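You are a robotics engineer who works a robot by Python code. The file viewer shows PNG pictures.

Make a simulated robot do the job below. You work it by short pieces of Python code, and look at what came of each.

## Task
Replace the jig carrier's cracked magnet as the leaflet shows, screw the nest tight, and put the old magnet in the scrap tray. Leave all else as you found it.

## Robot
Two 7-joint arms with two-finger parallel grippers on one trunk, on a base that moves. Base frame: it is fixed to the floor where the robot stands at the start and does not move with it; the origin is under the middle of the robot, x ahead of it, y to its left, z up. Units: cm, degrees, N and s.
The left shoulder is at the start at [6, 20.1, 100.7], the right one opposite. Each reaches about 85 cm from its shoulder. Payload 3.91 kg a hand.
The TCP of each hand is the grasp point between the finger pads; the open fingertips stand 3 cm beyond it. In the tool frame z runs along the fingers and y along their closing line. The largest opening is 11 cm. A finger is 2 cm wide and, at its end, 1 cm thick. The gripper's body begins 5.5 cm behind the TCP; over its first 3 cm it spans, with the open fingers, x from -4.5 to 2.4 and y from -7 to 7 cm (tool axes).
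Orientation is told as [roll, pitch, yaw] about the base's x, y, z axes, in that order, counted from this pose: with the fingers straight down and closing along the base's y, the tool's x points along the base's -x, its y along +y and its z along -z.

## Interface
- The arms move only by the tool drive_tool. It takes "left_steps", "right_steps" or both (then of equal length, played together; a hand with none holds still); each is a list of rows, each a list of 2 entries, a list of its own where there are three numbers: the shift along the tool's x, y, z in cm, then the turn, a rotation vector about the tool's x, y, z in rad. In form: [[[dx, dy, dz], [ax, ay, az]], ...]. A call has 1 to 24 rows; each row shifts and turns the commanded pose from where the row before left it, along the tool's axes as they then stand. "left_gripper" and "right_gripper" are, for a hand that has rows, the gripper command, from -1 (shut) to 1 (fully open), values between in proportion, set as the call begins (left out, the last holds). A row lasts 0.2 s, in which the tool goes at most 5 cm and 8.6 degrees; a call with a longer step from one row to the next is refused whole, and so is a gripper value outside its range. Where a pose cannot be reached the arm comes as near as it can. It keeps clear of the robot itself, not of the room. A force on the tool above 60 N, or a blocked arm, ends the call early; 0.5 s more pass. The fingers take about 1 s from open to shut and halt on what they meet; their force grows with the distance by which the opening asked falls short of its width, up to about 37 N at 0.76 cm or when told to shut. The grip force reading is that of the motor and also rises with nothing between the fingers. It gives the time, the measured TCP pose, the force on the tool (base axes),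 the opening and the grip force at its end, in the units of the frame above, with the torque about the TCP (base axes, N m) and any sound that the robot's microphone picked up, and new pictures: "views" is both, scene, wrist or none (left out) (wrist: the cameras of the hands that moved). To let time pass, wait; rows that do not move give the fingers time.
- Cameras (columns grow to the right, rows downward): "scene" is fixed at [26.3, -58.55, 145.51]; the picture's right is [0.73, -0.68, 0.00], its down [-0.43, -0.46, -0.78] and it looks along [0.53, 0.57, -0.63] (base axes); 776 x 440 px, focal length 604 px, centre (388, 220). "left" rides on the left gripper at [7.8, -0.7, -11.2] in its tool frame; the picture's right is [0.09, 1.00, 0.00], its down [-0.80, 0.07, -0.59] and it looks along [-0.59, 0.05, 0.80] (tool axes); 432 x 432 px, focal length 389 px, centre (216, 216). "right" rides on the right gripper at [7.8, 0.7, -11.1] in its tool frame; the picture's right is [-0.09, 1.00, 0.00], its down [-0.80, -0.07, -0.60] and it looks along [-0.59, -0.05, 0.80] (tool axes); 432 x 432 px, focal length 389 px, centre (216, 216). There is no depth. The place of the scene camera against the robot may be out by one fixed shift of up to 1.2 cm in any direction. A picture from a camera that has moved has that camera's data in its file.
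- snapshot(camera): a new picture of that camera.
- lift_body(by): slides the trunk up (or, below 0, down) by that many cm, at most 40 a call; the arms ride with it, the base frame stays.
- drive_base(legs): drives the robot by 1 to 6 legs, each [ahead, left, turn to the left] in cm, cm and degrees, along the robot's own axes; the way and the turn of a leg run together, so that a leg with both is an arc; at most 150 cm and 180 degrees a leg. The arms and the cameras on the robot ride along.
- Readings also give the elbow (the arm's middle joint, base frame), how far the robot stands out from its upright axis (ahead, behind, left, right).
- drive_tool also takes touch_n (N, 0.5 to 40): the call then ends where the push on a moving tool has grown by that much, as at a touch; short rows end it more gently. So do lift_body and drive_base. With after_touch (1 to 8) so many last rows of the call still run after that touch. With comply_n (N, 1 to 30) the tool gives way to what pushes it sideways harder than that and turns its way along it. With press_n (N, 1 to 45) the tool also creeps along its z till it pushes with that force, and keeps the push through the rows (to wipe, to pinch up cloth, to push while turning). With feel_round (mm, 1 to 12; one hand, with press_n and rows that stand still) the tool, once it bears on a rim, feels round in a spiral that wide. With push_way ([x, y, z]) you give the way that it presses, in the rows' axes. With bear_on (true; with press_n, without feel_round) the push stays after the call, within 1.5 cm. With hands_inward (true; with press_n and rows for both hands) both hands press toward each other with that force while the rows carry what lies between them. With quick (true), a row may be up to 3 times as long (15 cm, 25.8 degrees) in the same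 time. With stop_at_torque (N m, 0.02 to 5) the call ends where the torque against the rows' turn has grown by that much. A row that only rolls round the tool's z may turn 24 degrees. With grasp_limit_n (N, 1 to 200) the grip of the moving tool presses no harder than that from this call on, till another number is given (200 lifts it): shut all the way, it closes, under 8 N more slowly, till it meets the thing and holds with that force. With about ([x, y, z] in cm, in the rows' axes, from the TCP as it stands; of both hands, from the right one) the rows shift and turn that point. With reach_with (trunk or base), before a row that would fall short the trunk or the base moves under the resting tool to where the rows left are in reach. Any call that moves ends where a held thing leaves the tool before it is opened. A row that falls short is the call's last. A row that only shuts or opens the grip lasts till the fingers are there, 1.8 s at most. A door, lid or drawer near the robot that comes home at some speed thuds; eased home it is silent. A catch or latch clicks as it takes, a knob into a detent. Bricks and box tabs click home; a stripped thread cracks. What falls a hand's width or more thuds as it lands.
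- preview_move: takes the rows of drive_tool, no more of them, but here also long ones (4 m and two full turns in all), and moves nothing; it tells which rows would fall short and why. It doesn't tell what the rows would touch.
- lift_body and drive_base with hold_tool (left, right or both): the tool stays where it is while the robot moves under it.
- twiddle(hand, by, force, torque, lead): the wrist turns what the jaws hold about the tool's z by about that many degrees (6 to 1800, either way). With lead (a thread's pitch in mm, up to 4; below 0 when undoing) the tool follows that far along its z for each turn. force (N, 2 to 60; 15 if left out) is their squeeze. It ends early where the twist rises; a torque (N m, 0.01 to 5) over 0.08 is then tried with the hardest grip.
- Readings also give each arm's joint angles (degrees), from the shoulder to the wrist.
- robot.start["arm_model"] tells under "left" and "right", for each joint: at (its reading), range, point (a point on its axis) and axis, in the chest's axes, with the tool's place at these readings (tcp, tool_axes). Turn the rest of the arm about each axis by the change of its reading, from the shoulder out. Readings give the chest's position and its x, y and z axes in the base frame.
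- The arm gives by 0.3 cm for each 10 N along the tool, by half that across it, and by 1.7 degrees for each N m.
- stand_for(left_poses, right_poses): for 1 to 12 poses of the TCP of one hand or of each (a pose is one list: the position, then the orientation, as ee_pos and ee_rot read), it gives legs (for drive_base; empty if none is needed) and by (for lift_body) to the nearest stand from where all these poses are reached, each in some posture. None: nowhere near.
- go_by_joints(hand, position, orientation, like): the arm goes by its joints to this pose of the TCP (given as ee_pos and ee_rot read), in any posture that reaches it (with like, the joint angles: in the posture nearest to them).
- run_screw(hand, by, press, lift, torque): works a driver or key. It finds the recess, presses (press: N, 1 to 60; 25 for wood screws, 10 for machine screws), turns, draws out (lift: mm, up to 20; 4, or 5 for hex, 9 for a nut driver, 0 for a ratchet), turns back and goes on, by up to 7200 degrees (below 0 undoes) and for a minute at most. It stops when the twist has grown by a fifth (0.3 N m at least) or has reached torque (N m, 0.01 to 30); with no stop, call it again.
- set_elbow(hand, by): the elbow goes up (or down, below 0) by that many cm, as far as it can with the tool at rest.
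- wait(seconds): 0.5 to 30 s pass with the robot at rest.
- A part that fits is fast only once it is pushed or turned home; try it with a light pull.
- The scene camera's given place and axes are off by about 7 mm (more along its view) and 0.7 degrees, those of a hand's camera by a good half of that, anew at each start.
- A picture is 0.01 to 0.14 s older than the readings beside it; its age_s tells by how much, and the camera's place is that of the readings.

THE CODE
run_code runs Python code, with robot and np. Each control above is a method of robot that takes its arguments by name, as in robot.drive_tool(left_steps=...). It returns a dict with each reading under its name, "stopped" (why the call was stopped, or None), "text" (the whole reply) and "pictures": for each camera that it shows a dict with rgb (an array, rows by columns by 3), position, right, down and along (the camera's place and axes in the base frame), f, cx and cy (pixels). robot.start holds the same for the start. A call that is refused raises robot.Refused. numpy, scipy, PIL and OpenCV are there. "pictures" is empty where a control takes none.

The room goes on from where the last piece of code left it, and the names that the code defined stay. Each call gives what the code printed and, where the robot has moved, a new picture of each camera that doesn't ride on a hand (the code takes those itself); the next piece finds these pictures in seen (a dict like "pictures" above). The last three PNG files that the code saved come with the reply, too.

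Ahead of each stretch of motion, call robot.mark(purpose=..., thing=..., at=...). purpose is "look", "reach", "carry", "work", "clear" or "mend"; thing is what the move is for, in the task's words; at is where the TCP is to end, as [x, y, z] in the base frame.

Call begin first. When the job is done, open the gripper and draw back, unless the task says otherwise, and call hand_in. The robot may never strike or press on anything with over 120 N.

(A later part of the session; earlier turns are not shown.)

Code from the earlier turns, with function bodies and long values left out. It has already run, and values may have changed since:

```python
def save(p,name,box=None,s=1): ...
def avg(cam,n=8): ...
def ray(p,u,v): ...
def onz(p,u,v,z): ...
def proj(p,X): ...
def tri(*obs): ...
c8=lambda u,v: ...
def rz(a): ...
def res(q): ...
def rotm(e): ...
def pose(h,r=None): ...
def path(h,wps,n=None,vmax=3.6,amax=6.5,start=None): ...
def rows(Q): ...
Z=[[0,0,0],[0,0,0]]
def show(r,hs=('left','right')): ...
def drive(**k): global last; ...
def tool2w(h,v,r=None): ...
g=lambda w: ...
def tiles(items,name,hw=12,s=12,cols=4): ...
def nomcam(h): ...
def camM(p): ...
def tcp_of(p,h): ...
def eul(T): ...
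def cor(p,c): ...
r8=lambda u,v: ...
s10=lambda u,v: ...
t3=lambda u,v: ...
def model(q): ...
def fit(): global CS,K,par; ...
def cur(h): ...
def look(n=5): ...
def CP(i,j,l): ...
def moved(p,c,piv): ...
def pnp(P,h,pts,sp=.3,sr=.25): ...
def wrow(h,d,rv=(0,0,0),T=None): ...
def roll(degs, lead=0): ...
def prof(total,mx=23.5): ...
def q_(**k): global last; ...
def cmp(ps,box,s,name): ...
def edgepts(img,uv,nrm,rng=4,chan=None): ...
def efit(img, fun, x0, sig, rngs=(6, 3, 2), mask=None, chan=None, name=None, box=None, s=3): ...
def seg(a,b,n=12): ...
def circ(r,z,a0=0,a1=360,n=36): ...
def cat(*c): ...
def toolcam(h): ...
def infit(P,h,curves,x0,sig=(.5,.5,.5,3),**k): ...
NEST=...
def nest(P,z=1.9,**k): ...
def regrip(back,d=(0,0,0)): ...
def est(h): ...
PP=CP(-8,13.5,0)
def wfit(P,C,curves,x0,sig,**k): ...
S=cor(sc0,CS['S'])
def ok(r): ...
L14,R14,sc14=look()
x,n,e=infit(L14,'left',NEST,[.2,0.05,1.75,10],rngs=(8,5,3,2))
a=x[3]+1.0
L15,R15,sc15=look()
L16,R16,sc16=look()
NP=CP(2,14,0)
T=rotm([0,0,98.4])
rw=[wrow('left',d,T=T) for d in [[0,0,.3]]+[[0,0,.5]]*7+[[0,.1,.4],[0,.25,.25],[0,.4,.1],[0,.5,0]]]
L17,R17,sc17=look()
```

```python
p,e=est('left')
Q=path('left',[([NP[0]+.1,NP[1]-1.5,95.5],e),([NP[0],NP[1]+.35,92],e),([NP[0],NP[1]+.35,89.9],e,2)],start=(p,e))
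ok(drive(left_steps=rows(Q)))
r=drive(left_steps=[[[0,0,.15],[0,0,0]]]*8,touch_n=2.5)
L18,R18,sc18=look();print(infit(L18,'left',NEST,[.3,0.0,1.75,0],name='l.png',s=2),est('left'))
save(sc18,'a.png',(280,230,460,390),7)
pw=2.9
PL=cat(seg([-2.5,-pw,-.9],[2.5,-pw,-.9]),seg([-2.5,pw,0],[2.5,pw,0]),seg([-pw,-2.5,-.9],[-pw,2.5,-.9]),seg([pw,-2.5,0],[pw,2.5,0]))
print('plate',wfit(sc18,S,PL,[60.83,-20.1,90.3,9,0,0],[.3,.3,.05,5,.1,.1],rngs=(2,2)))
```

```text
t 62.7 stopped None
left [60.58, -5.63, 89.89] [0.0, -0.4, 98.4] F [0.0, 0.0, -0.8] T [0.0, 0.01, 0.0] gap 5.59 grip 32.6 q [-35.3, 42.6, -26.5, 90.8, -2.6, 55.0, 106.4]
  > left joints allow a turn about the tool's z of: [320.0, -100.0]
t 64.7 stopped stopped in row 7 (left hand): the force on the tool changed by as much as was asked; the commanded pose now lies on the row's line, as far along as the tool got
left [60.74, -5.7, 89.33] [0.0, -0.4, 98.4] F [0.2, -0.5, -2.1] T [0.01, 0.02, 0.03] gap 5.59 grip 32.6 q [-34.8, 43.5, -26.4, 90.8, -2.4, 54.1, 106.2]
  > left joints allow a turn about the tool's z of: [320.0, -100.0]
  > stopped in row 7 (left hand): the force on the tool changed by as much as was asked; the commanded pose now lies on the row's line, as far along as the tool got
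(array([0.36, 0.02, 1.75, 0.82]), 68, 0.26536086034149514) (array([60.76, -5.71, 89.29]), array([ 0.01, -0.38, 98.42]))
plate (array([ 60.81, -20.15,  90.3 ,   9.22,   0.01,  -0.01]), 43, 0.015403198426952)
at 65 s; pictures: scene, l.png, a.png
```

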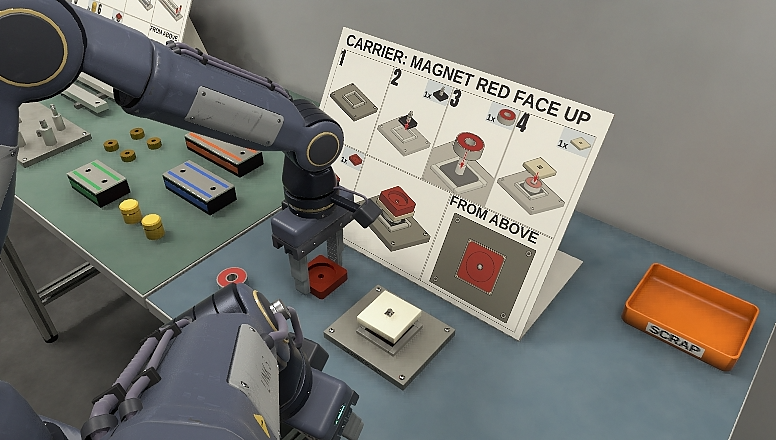

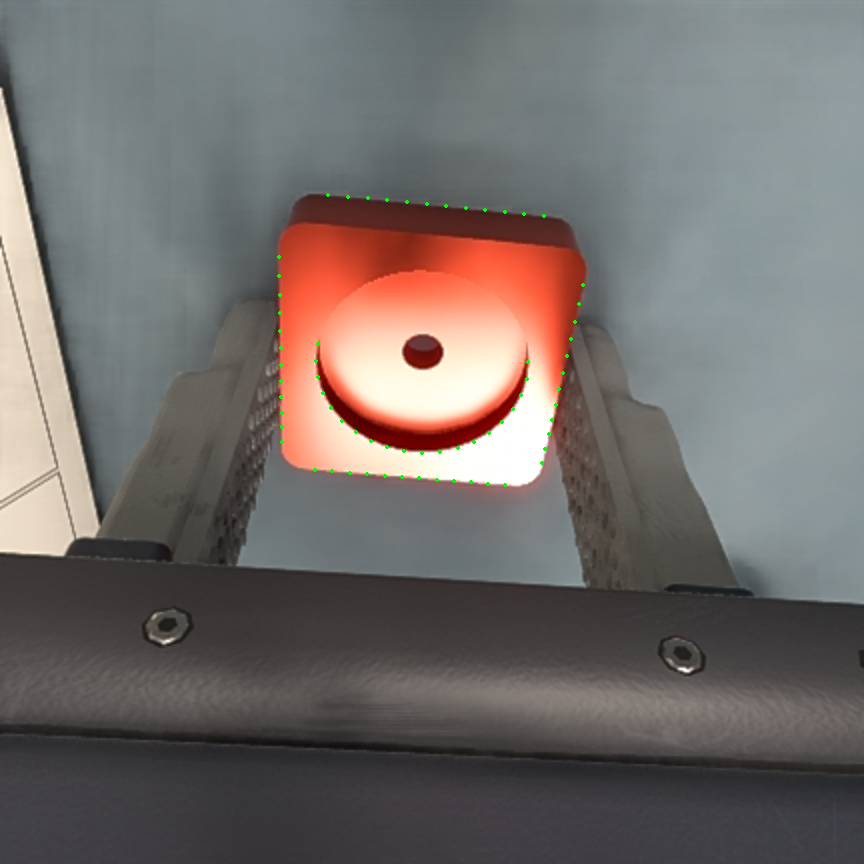

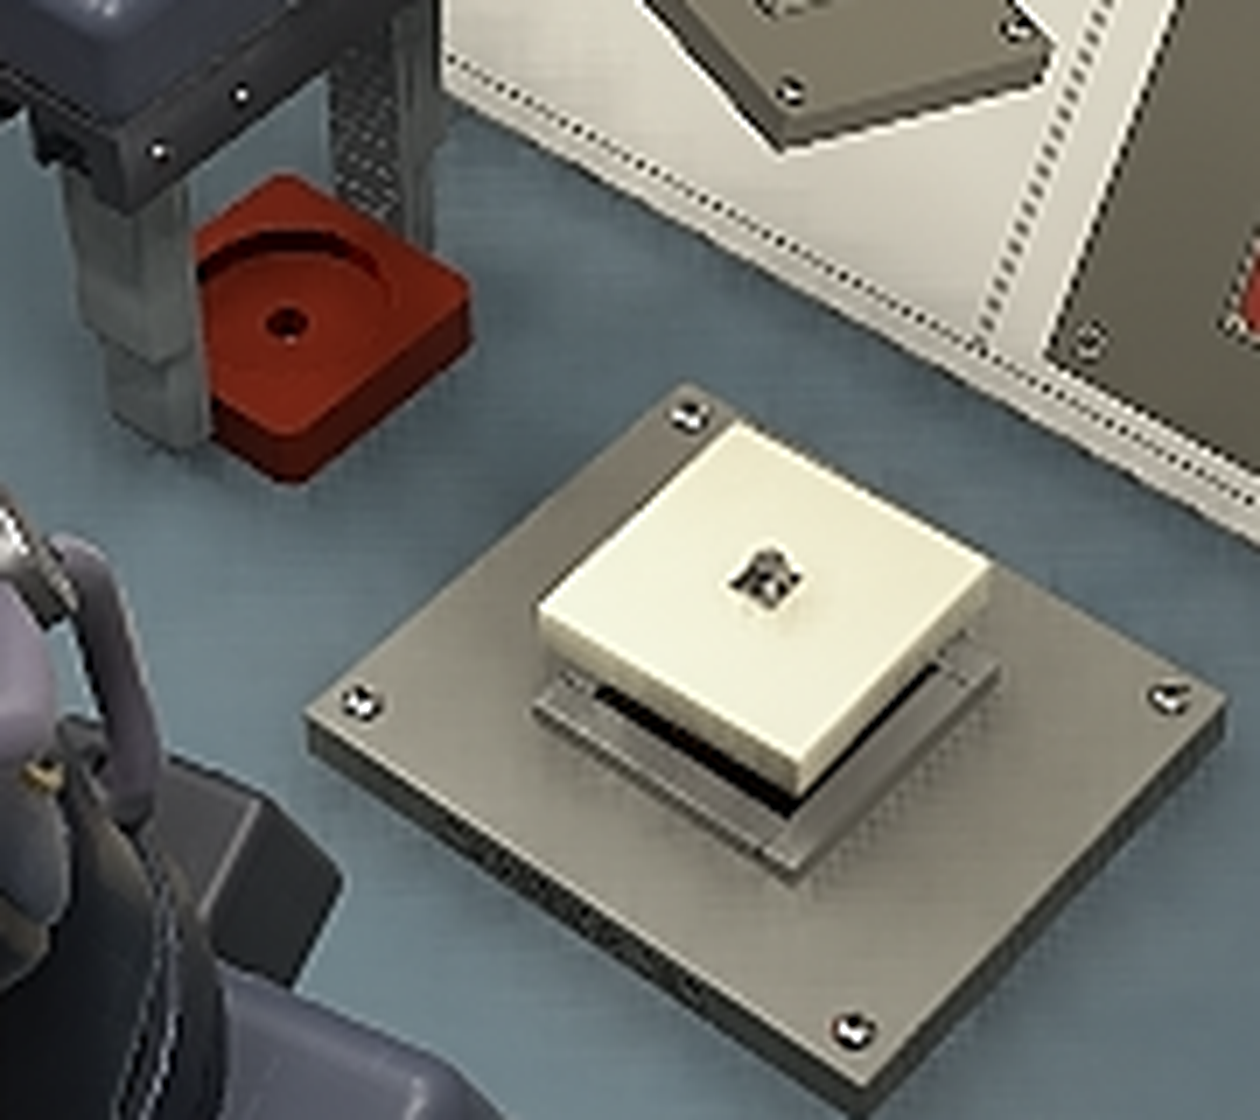

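```python
NESTPOSE=est('left');NESTW=tool2w('left',[.36,.02,1.75])
robot.mark(purpose='clear',thing='nest',at=[60.76,-5.7,93])
ok(q_(left_steps=[Z],left_gripper=g(7.6)))
Ln=avg('left',4);print(infit(Ln,'left',NEST,[.3,0.0,1.75,0]),est('left'))
robot.mark(purpose='reach',thing='cream plate',at=[60.88,-20.08,92.55])
p,e=est('left');e2=[0,0,99.1]
Q=path('left',[(p+[0,0,2.2],e,1.5),([60.8,-9.5,95.2],e2),([60.88,-18,95.6],e2),([60.88,-20.08,94.8],e2,1.5)],start=(p,e))
ok(drive(left_steps=rows(Q)))
PT=cat(seg([-2.5,-pw,0],[2.5,-pw,0]),seg([-2.5,pw,0],[2.5,pw,0]),seg([-pw,-2.5,0],[-pw,2.5,0]),seg([pw,-2.5,.9],[pw,2.5,.9]))
def plate(P,z=2.2,x0=(0,0),**k):
    x,n,e=infit(P,'left',PT,[x0[0],x0[1],z,0],**k);print('plate top in tool',x,n,round(e,2));return x
L19,R19,sc19=look();x=plate(L19,4.45,name='l.png',s=3);save(L19,'a.png',(180,110,250,180),14)
```

```text
(array([ 0.36, -0.  ,  1.78,  0.87]), 68, 0.4583378479730119) (array([60.7 , -5.7 , 89.27]), array([ 0.08, -0.34, 98.42]))
t 67.4 stopped None
left [61.02, -20.12, 94.81] [-0.2, -0.1, 98.9] F [0.6, 0.4, 0.2] T [-0.02, -0.01, -0.01] gap 7.56 grip 0.1 q [-48.7, 49.3, -23.9, 77.3, 0.7, 66.4, 121.5]
  > left joints allow a turn about the tool's z of: [330.0, -80.0]
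plate top in tool [-0.11  0.17  4.59 -0.4 ] 48 0.19
at 67 s; pictures: scene, l.png, a.png
```

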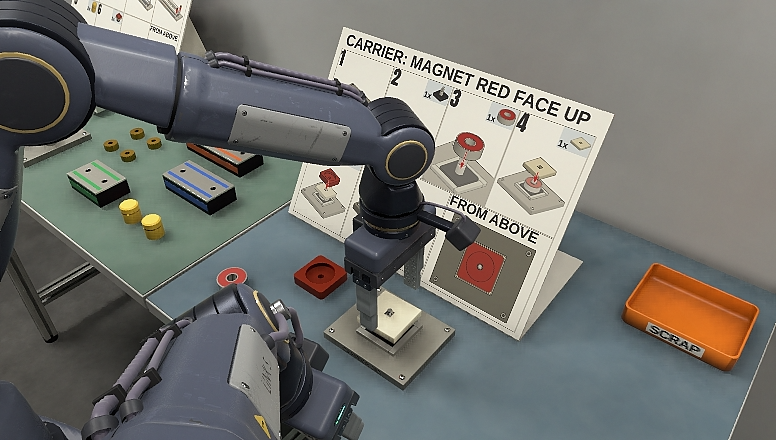

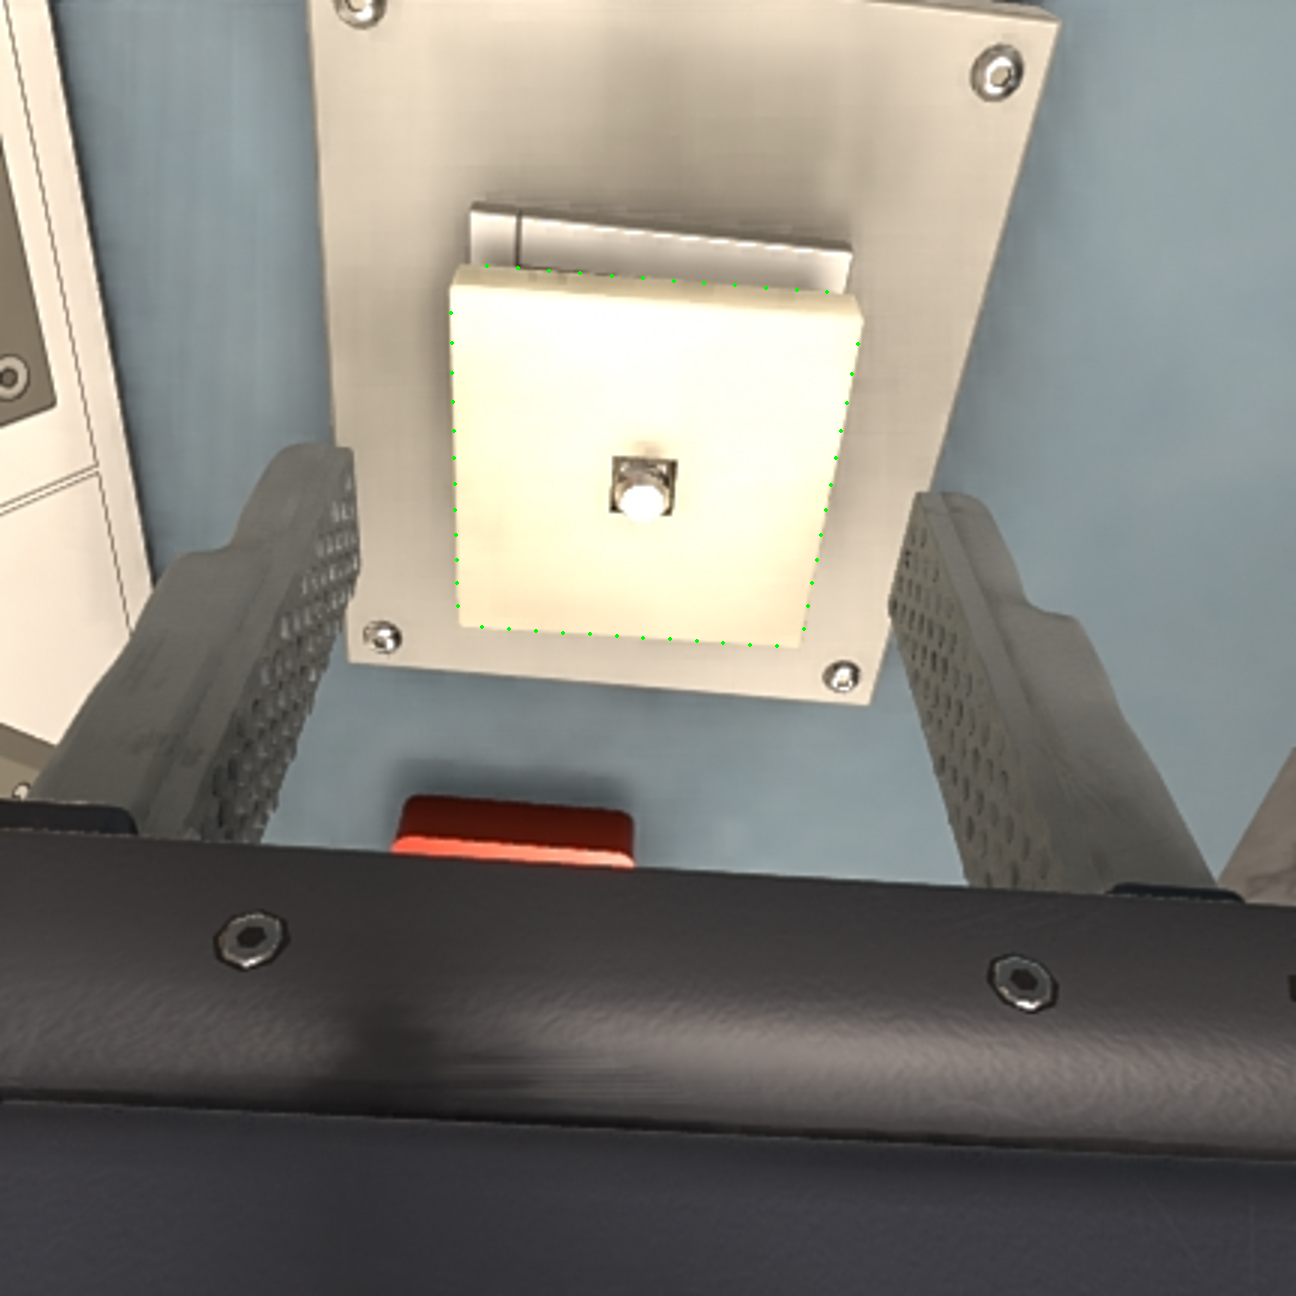

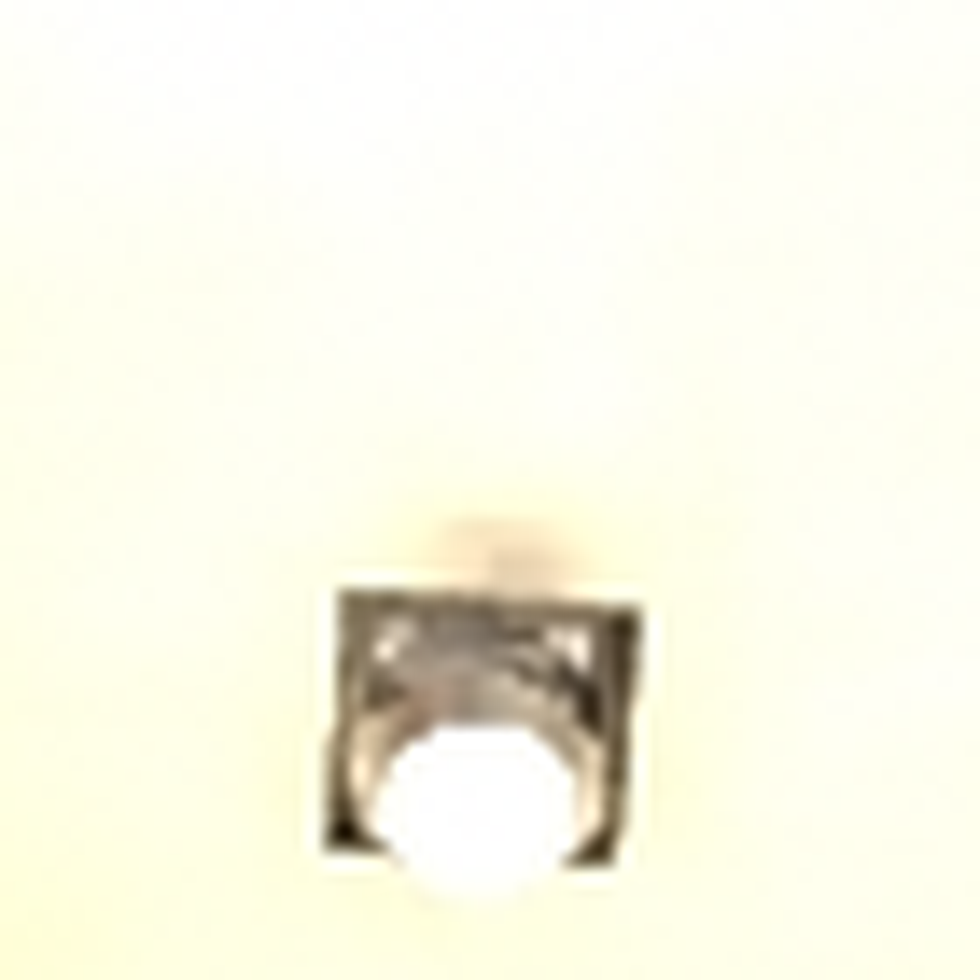

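```python
def steps(d,a=0,fs=(.2,.35,.3,.15)): return [[[d[0]*f,d[1]*f,d[2]*f],[0,0,np.radians(a)*f]] for f in fs]
ok(drive(left_steps=steps([-.02,.15,2.27],-.3)))
P=avg('left',4);x=plate(P,2.25)
assert np.abs(x[:2]).max()<.15
ok(drive(left_steps=[[[x[0],x[1],0],[0,0,0]],Z,Z,Z],left_gripper=-1,grasp_limit_n=25))
L20,R20,sc20=look();plate(L20,2.25,name='l.png',s=2);PLGRASP=est('left');print(PLGRASP)
save(R20,'r.png',(195,200,295,262),12)
```

```text
t 68.6 stopped None
left [60.6, -20.16, 92.56] [0.0, -0.1, 99.4] F [-0.3, 0.4, 0.3] T [-0.01, 0.03, -0.02] gap 7.56 grip 0.0 q [-48.4, 50.6, -23.8, 79.7, 1.1, 62.7, 122.0]
  > left joints allow a turn about the tool's z of: [330.0, -80.0]
plate top in tool [-0.15 -0.15  2.32  0.05] 46 0.27
Traceback (most recent call last):
  File "code30", line 5, in <module>
    assert np.abs(x[:2]).max()<.15
           ^^^^^^^^^^^^^^^^^^^^^^^
AssertionError
at 69 s; pictures: scene
```

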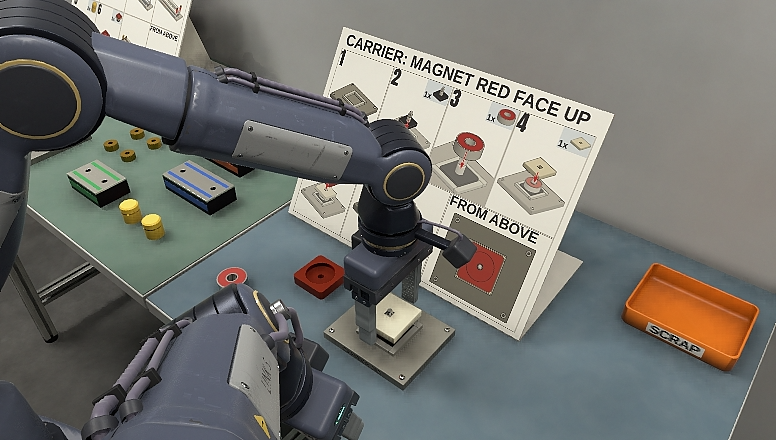

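```python
ok(drive(left_steps=[[[-.1,-.12,0],[0,0,0]],Z,Z,Z],left_gripper=-1,grasp_limit_n=25))
L20,R20,sc20=look();plate(L20,2.25,name='l.png',s=2);PLGRASP=est('left');print(PLGRASP)
save(R20,'r.png',(195,200,295,262),12)
```

```text
t 70.1 stopped None
left [60.83, -20.02, 92.75] [-0.2, 0.2, 99.5] F [1.2, 1.1, 2.5] T [-0.02, -0.03, -0.01] gap 5.78 grip 21.1 q [-48.1, 50.4, -23.8, 79.9, 1.1, 62.4, 121.7]
  > left_mean force: [0.16, 0.08, 0.52]
  > right_mean force: [-0.25, -0.02, -0.01]
  > left joints allow a turn about the tool's z of: [330.0, -80.0]
plate top in tool [0.03 0.01 2.31 0.08] 44 0.28
(array([ 60.81, -20.04,  92.64]), array([-0.2 ,  0.21, 99.5 ]))
at 70 s; pictures: scene, l.png, r.png
```

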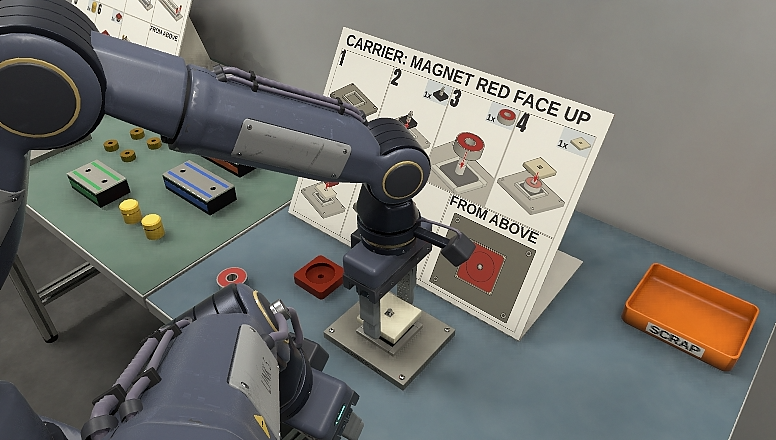

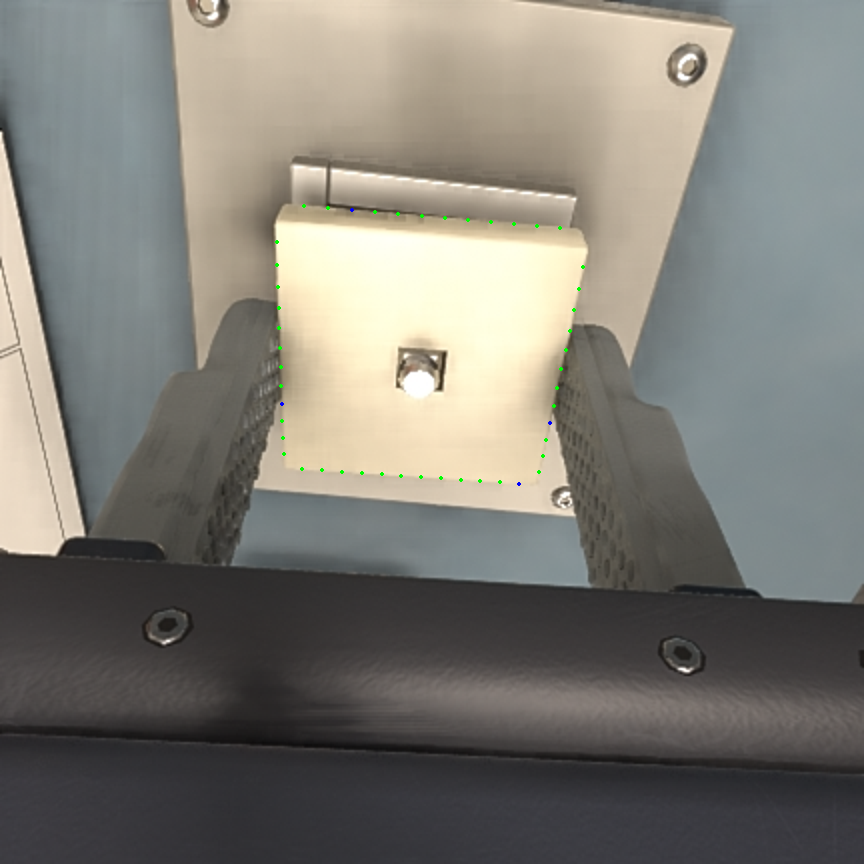

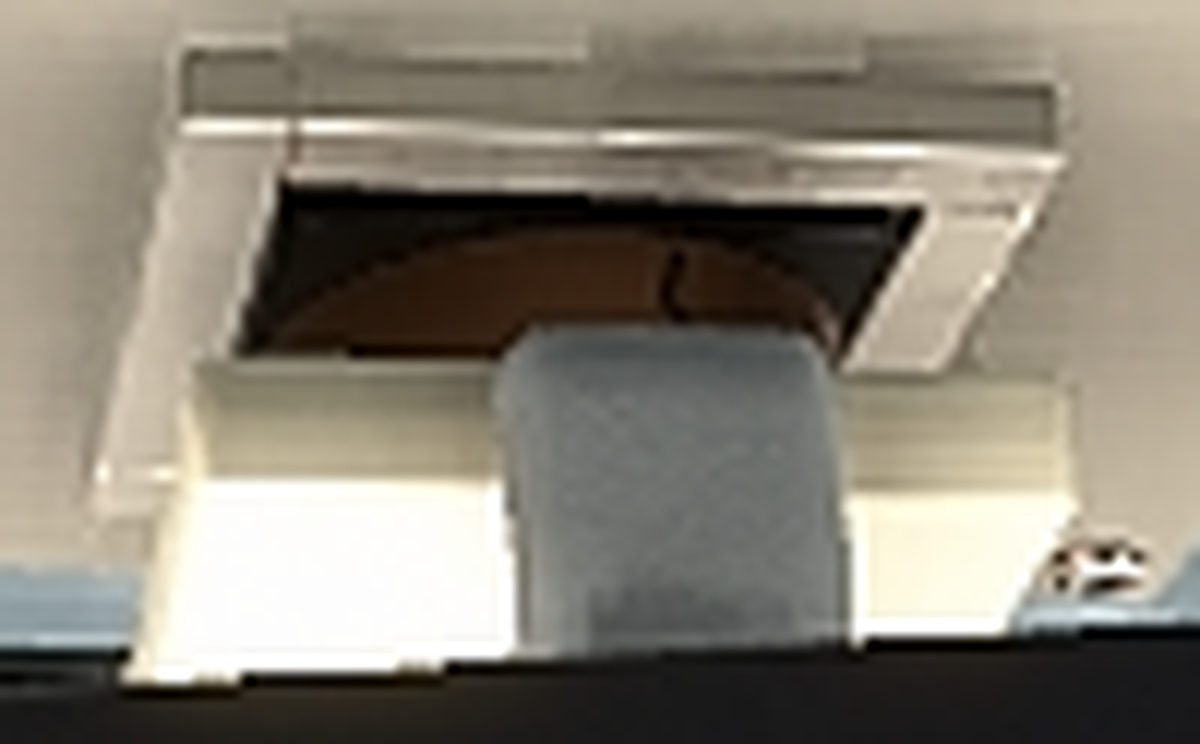

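```python
robot.mark(purpose='carry',thing='cream plate',at=[PP[0],PP[1],89.2])
T=rotm([-.1,0.1,99.4])
r=drive(left_steps=[wrow('left',[0,0,d],T=T) for d in [.15,.3]+[.5]*8],touch_n=5)
L21,R21,sc21=look();plate(L21,2.3,name='l.png',s=2)
save(R21,'r.png',(195,200,295,262),12);save(sc21,'a.png',(340,240,450,365),10)
```

```text
t 72.5 stopped None
left [60.95, -19.8, 97.02] [-0.2, 0.2, 99.5] F [-0.1, 0.5, -0.5] T [0.01, -0.01, 0.0] gap 5.76 grip 21.6 q [-49.3, 47.6, -24.4, 76.2, 0.6, 69.1, 121.9]
  > left joints allow a turn about the tool's z of: [330.0, -80.0]
plate top in tool [0.05 0.01 2.28 0.08] 46 0.21
at 73 s; pictures: scene, l.png, r.png, a.png
```

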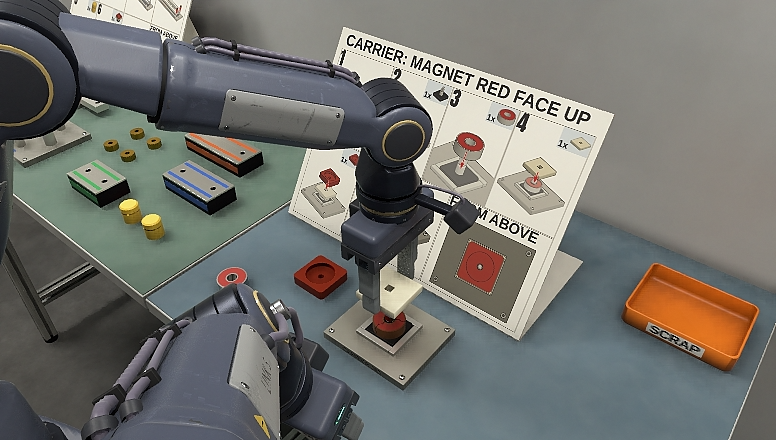

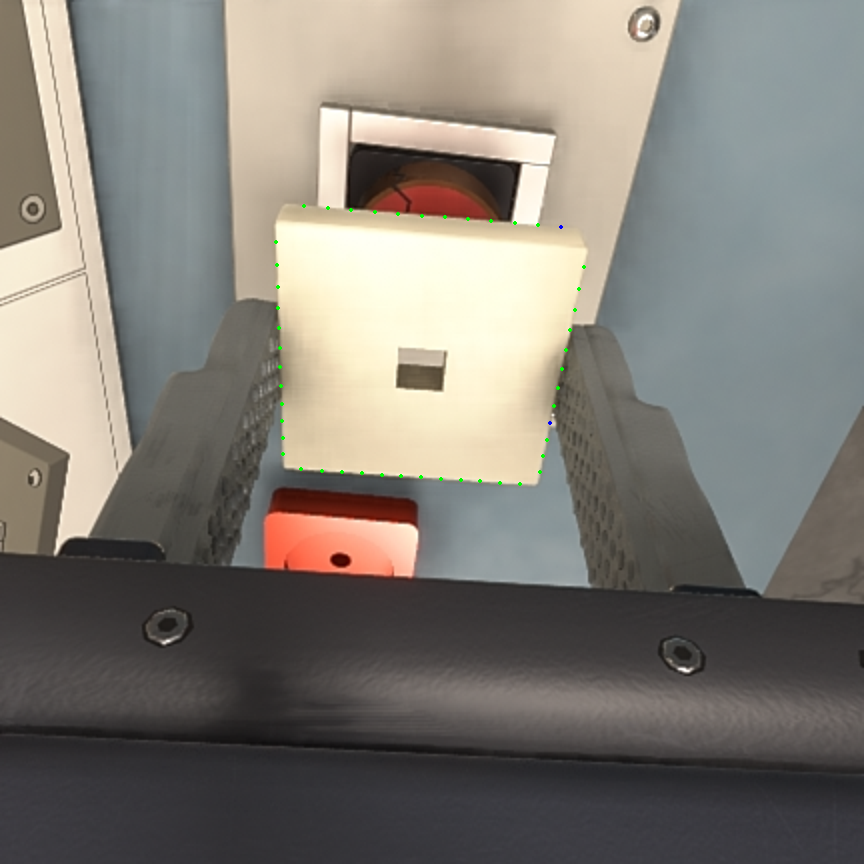

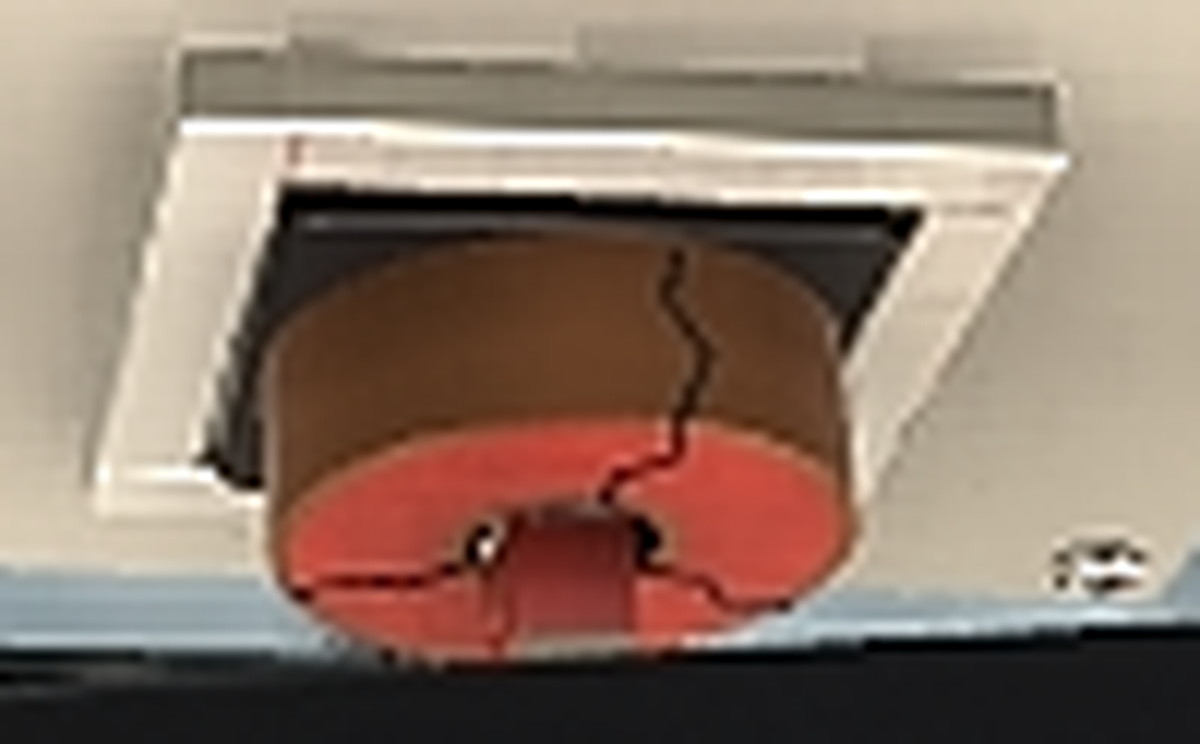

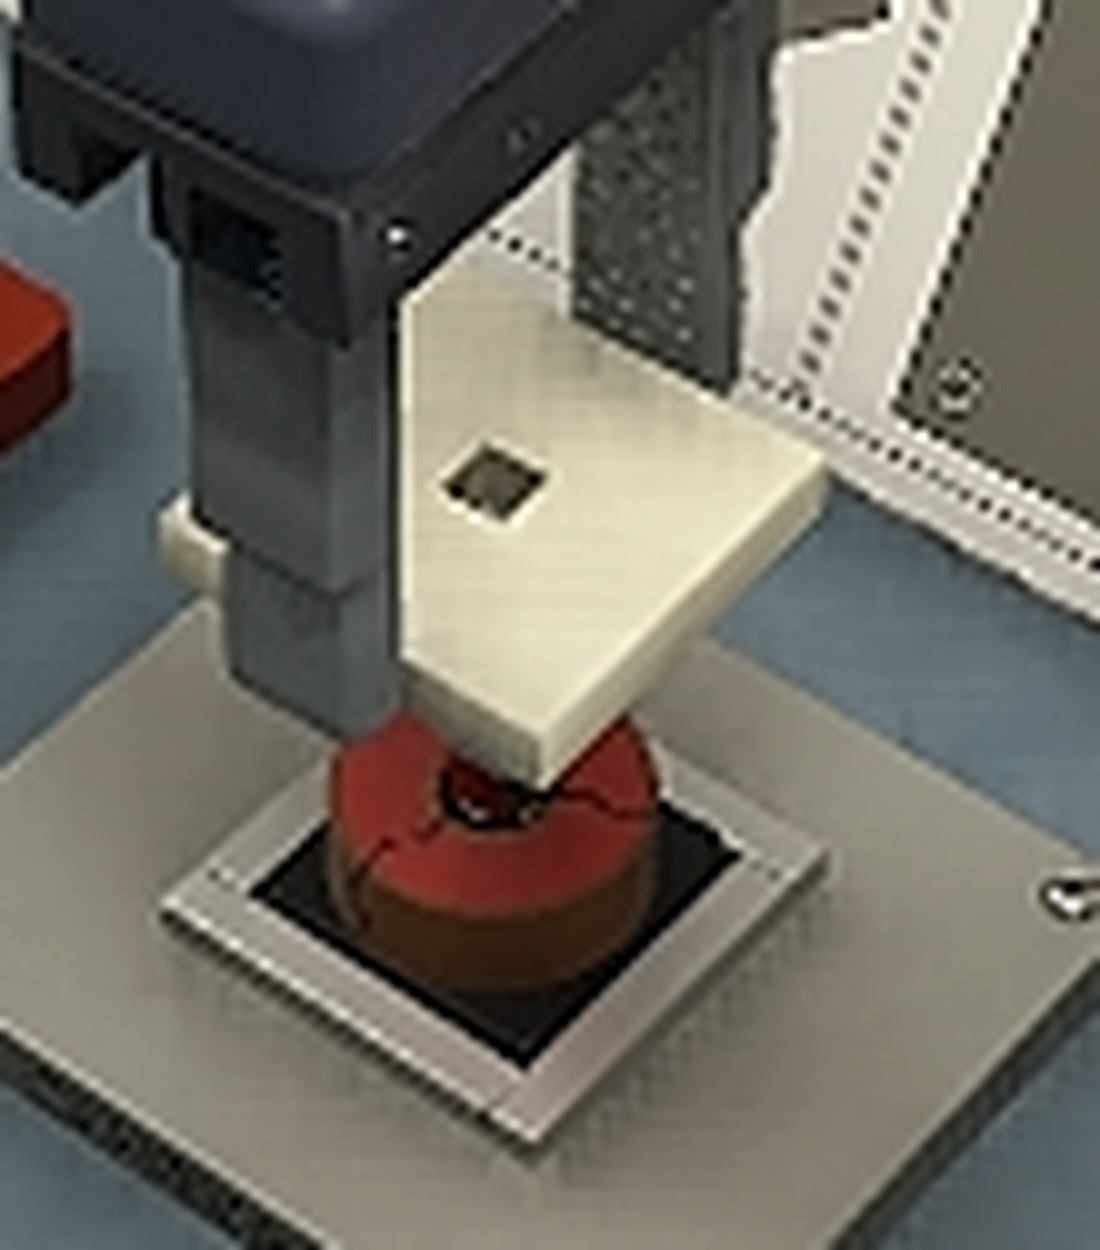

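```python
p,e=est('left');e2=[0,0,99.3]
Q=path('left',[([PP[0]+1.3,PP[1]-1.5,94.5],e2),([PP[0],PP[1],91.5],e2),([PP[0],PP[1],89.75],e2,2)],start=(p,e))
ok(drive(left_steps=rows(Q)))
r=drive(left_steps=[[[0,0,.15],[0,0,0]]]*7,touch_n=2.5)
L22,R22,sc22=look();plate(L22,2.3,name='l.png',s=2);print(est('left'))
save(sc22,'a.png',(350,290,430,365),14);save(R22,'r.png',s=3)
```

```text
t 75.5 stopped None
left [50.93, -8.17, 89.93] [0.2, 0.0, 99.5] F [-0.8, 0.5, -0.7] T [0.0, -0.02, -0.02] gap 5.76 grip 20.9 q [-46.4, 32.6, -29.3, 111.2, -4.9, 46.9, 115.2]
  > left joints allow a turn about the tool's z of: [340.0, -110.0]
t 77.2 stopped stopped in row 6 (left hand): the force on the tool changed by as much as was asked; the commanded pose now lies on the row's line, as far along as the tool got
left [50.91, -8.15, 89.27] [0.2, 0.0, 99.5] F [0.4, -0.2, -0.7] T [-0.02, -0.02, -0.04] gap 5.76 grip 21.6 q [-45.9, 33.6, -29.1, 111.4, -4.5, 45.8, 115.1]
  > left joints allow a turn about the tool's z of: [340.0, -110.0]
  > stopped in row 6 (left hand): the force on the tool changed by as much as was asked; the commanded pose now lies on the row's line, as far along as the tool got
plate top in tool [ 0.03  0.01  2.29 -0.1 ] 43 0.24
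(array([50.97, -8.07, 89.22]), array([ 0.25, -0.07, 99.52]))
at 77 s; pictures: scene, l.png, a.png, r.png
```

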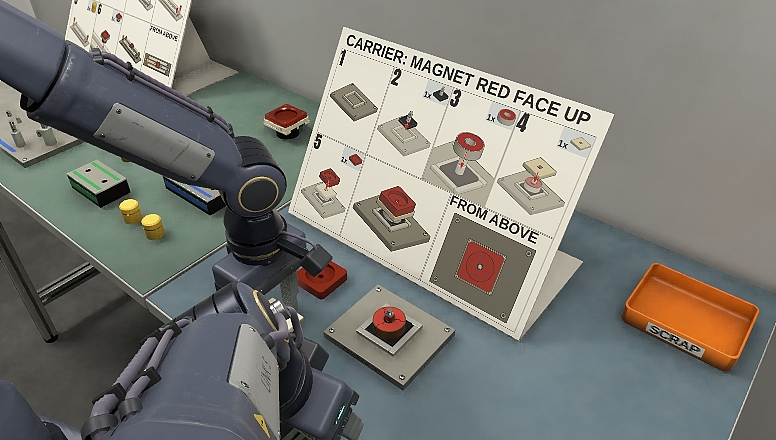

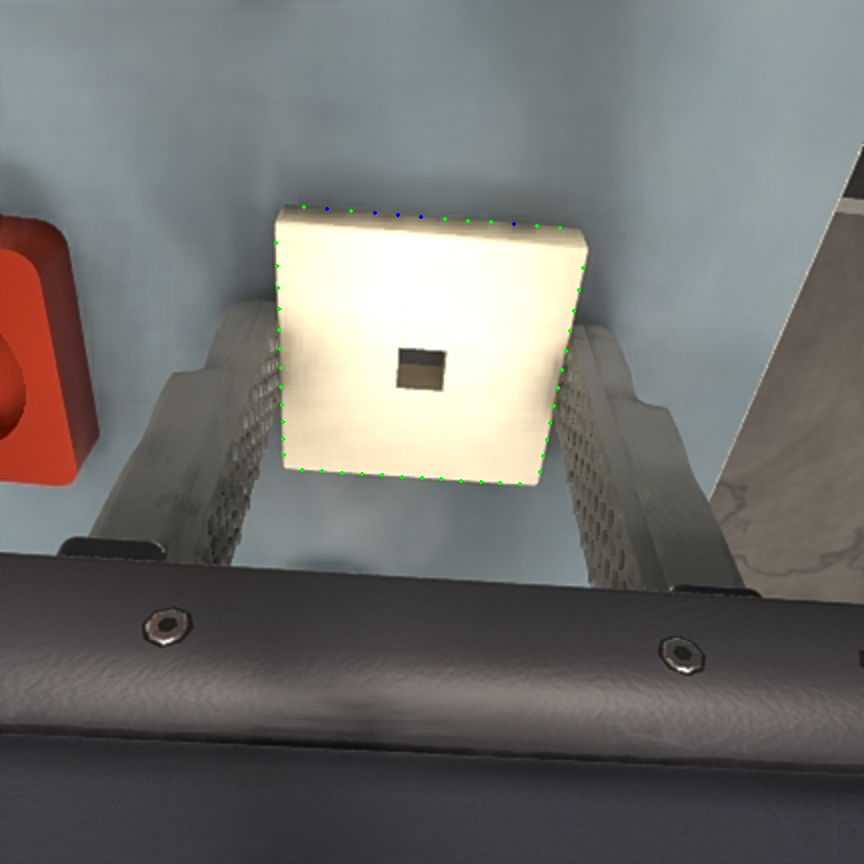

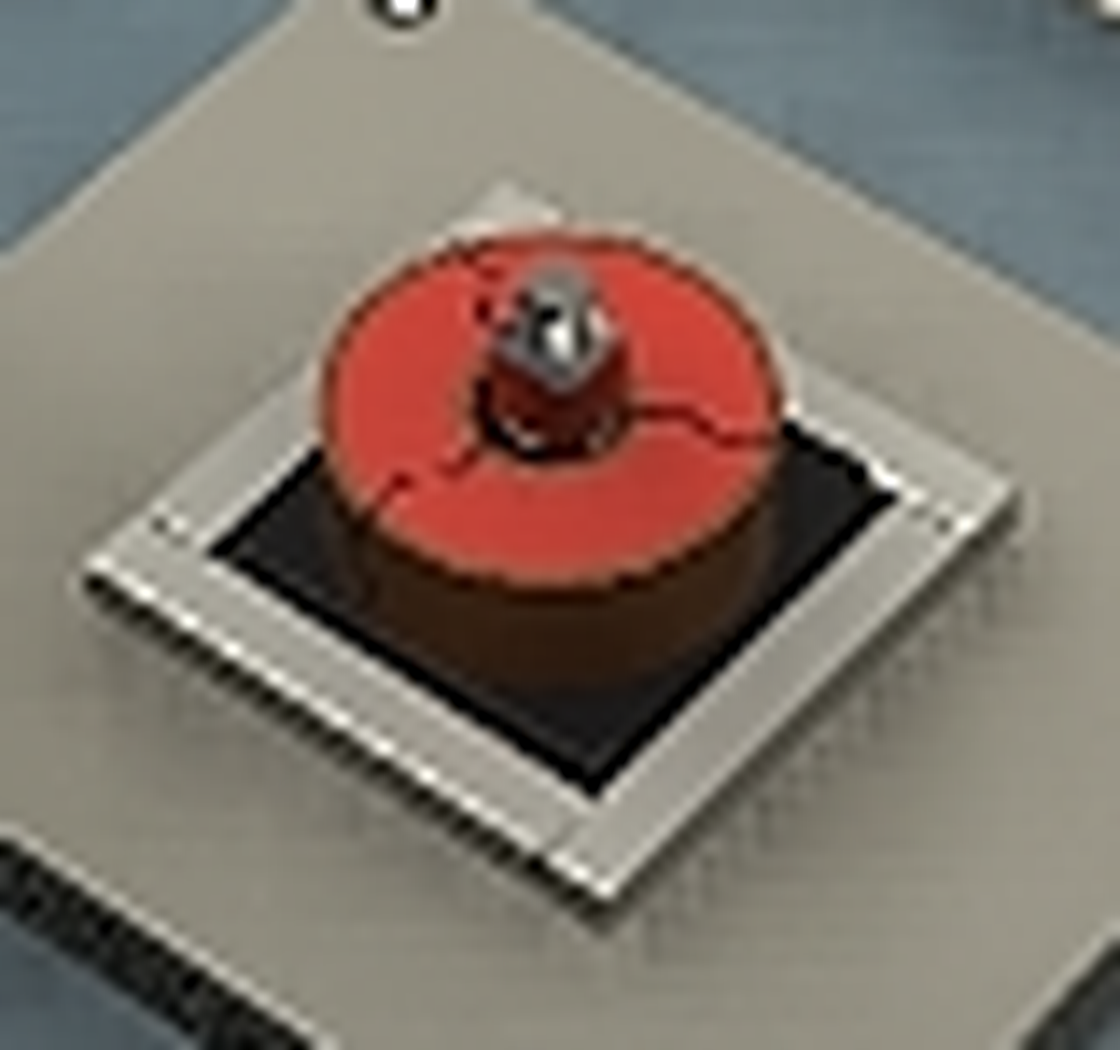

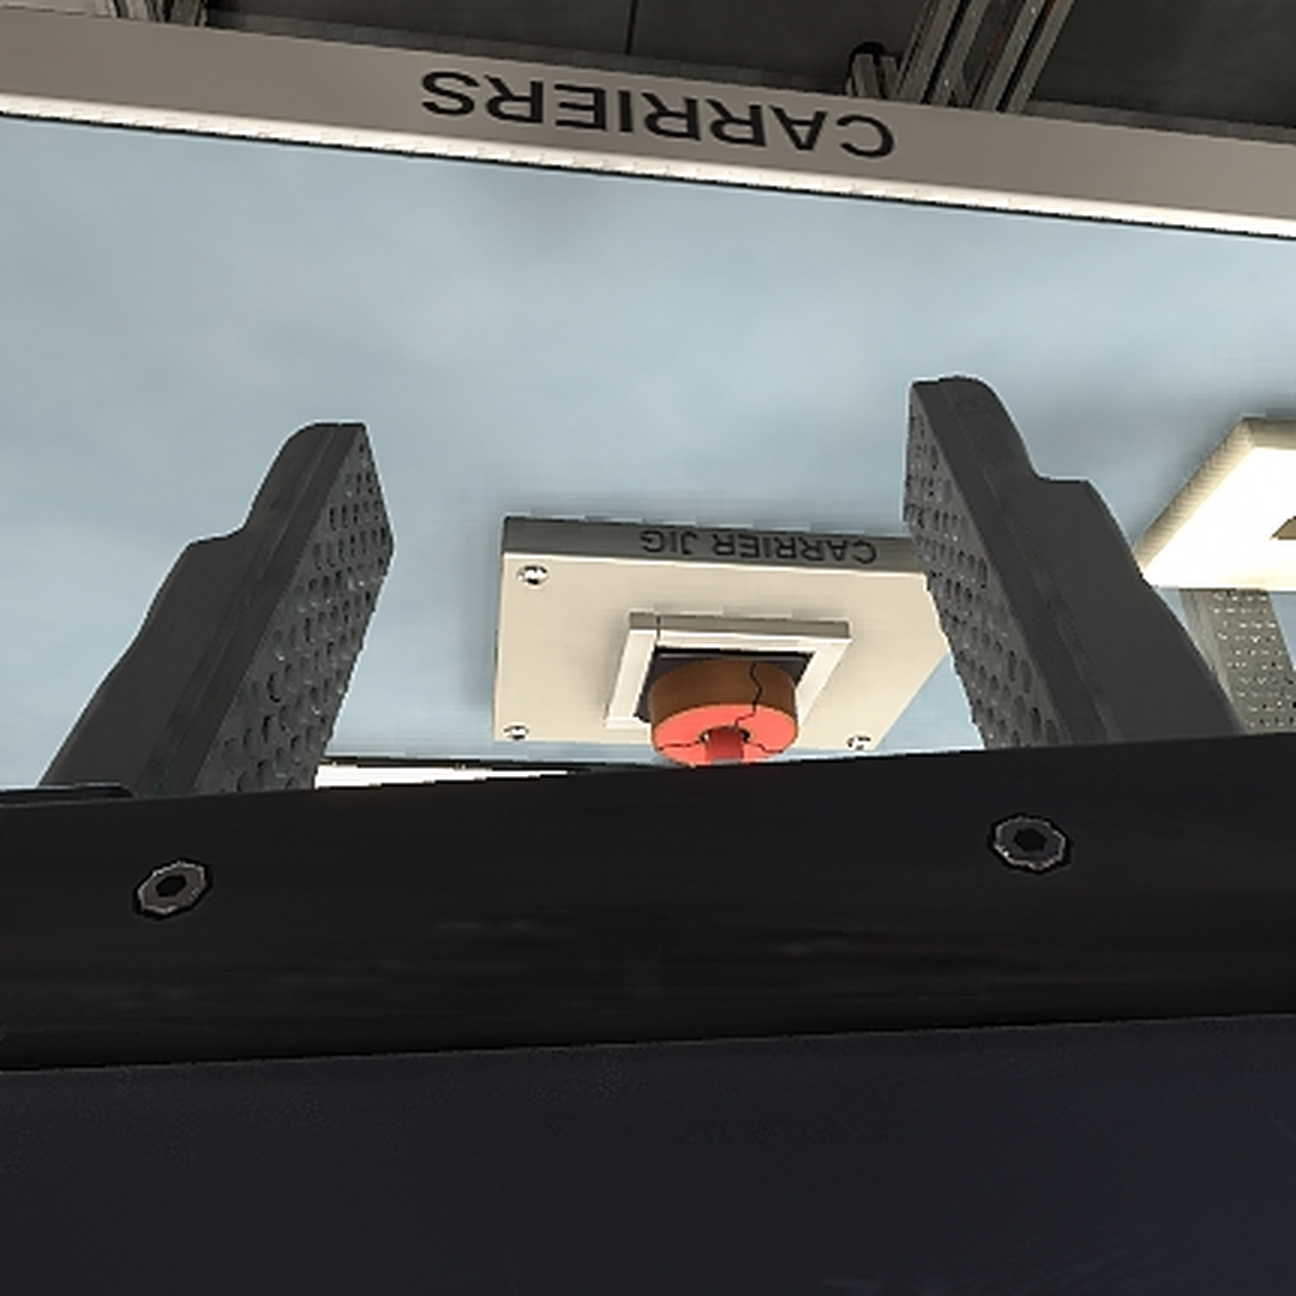

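```python
robot.mark(purpose='clear',thing='cream plate',at=[50.97,-8.07,92])
ok(q_(left_steps=[Z],left_gripper=g(7.2)))
Lp=avg('left',4);plate(Lp,2.3);PLPOSE=est('left');print(PLPOSE)
robot.mark(purpose='reach',thing='cracked magnet',at=[59.95,-20.56,91.0])
p,e=PLPOSE;e2=[0,0,99]
QL=path('left',[(p+[0,0.2,2.2],e,1),([51.1,-3.5,93],e2),([51.15,1.85,92.5],e2,1.5)],start=(p,e),n=12)
QR=path('right',[([47,-27,96.2],[0,-25,21.5],3),([57.5,-22,95.6],[0,-25,27]),([59.95,-20.56,94.3],[0,-25,27],1.5)],start=est('right'),n=12)
print(robot.preview_move(left_steps=rows(QL),right_steps=rows(QR))['text'])
ok(drive(left_steps=rows(QL),right_steps=rows(QR),right_gripper=g(6.2)))
L23,R23,sc23=look();print(est('left'),est('right'))
save(L23,'l.png',s=3);save(R23,'r.png',s=3)
```

```text
plate top in tool [0.06 0.01 2.34 0.03] 42 0.19
(array([51.05, -8.03, 89.25]), array([ 0.33, -0.13, 99.52]))
every row is in reach
t 81.6 stopped None
left [51.04, 1.76, 92.64] [-0.4, -0.1, 98.9] F [-0.1, -0.7, 0.6] T [0.02, 0.02, 0.0] gap 7.27 grip 0.0 q [-37.9, 23.7, -34.1, 110.7, -9.0, 51.2, 102.7]
right [59.8, -20.6, 94.19] [-0.3, -25.0, 27.3] F [-0.3, 0.0, 0.0] T [0.01, 0.0, -0.01] gap 6.2 grip 0.1 q [-12.0, 26.7, 17.5, 112.0, -51.9, 36.6, 44.3]
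  > left joints allow a turn about the tool's z of: [300.0, -130.0]
  > right joints allow a turn about the tool's z of: [220.0, -230.0]
(array([51.16,  1.66, 92.55]), array([-0.45,  0.  , 98.98])) (array([ 59.78, -20.61,  94.17]), array([ -0.37, -24.99,  27.23]))
at 82 s; pictures: scene, l.png, r.png
```

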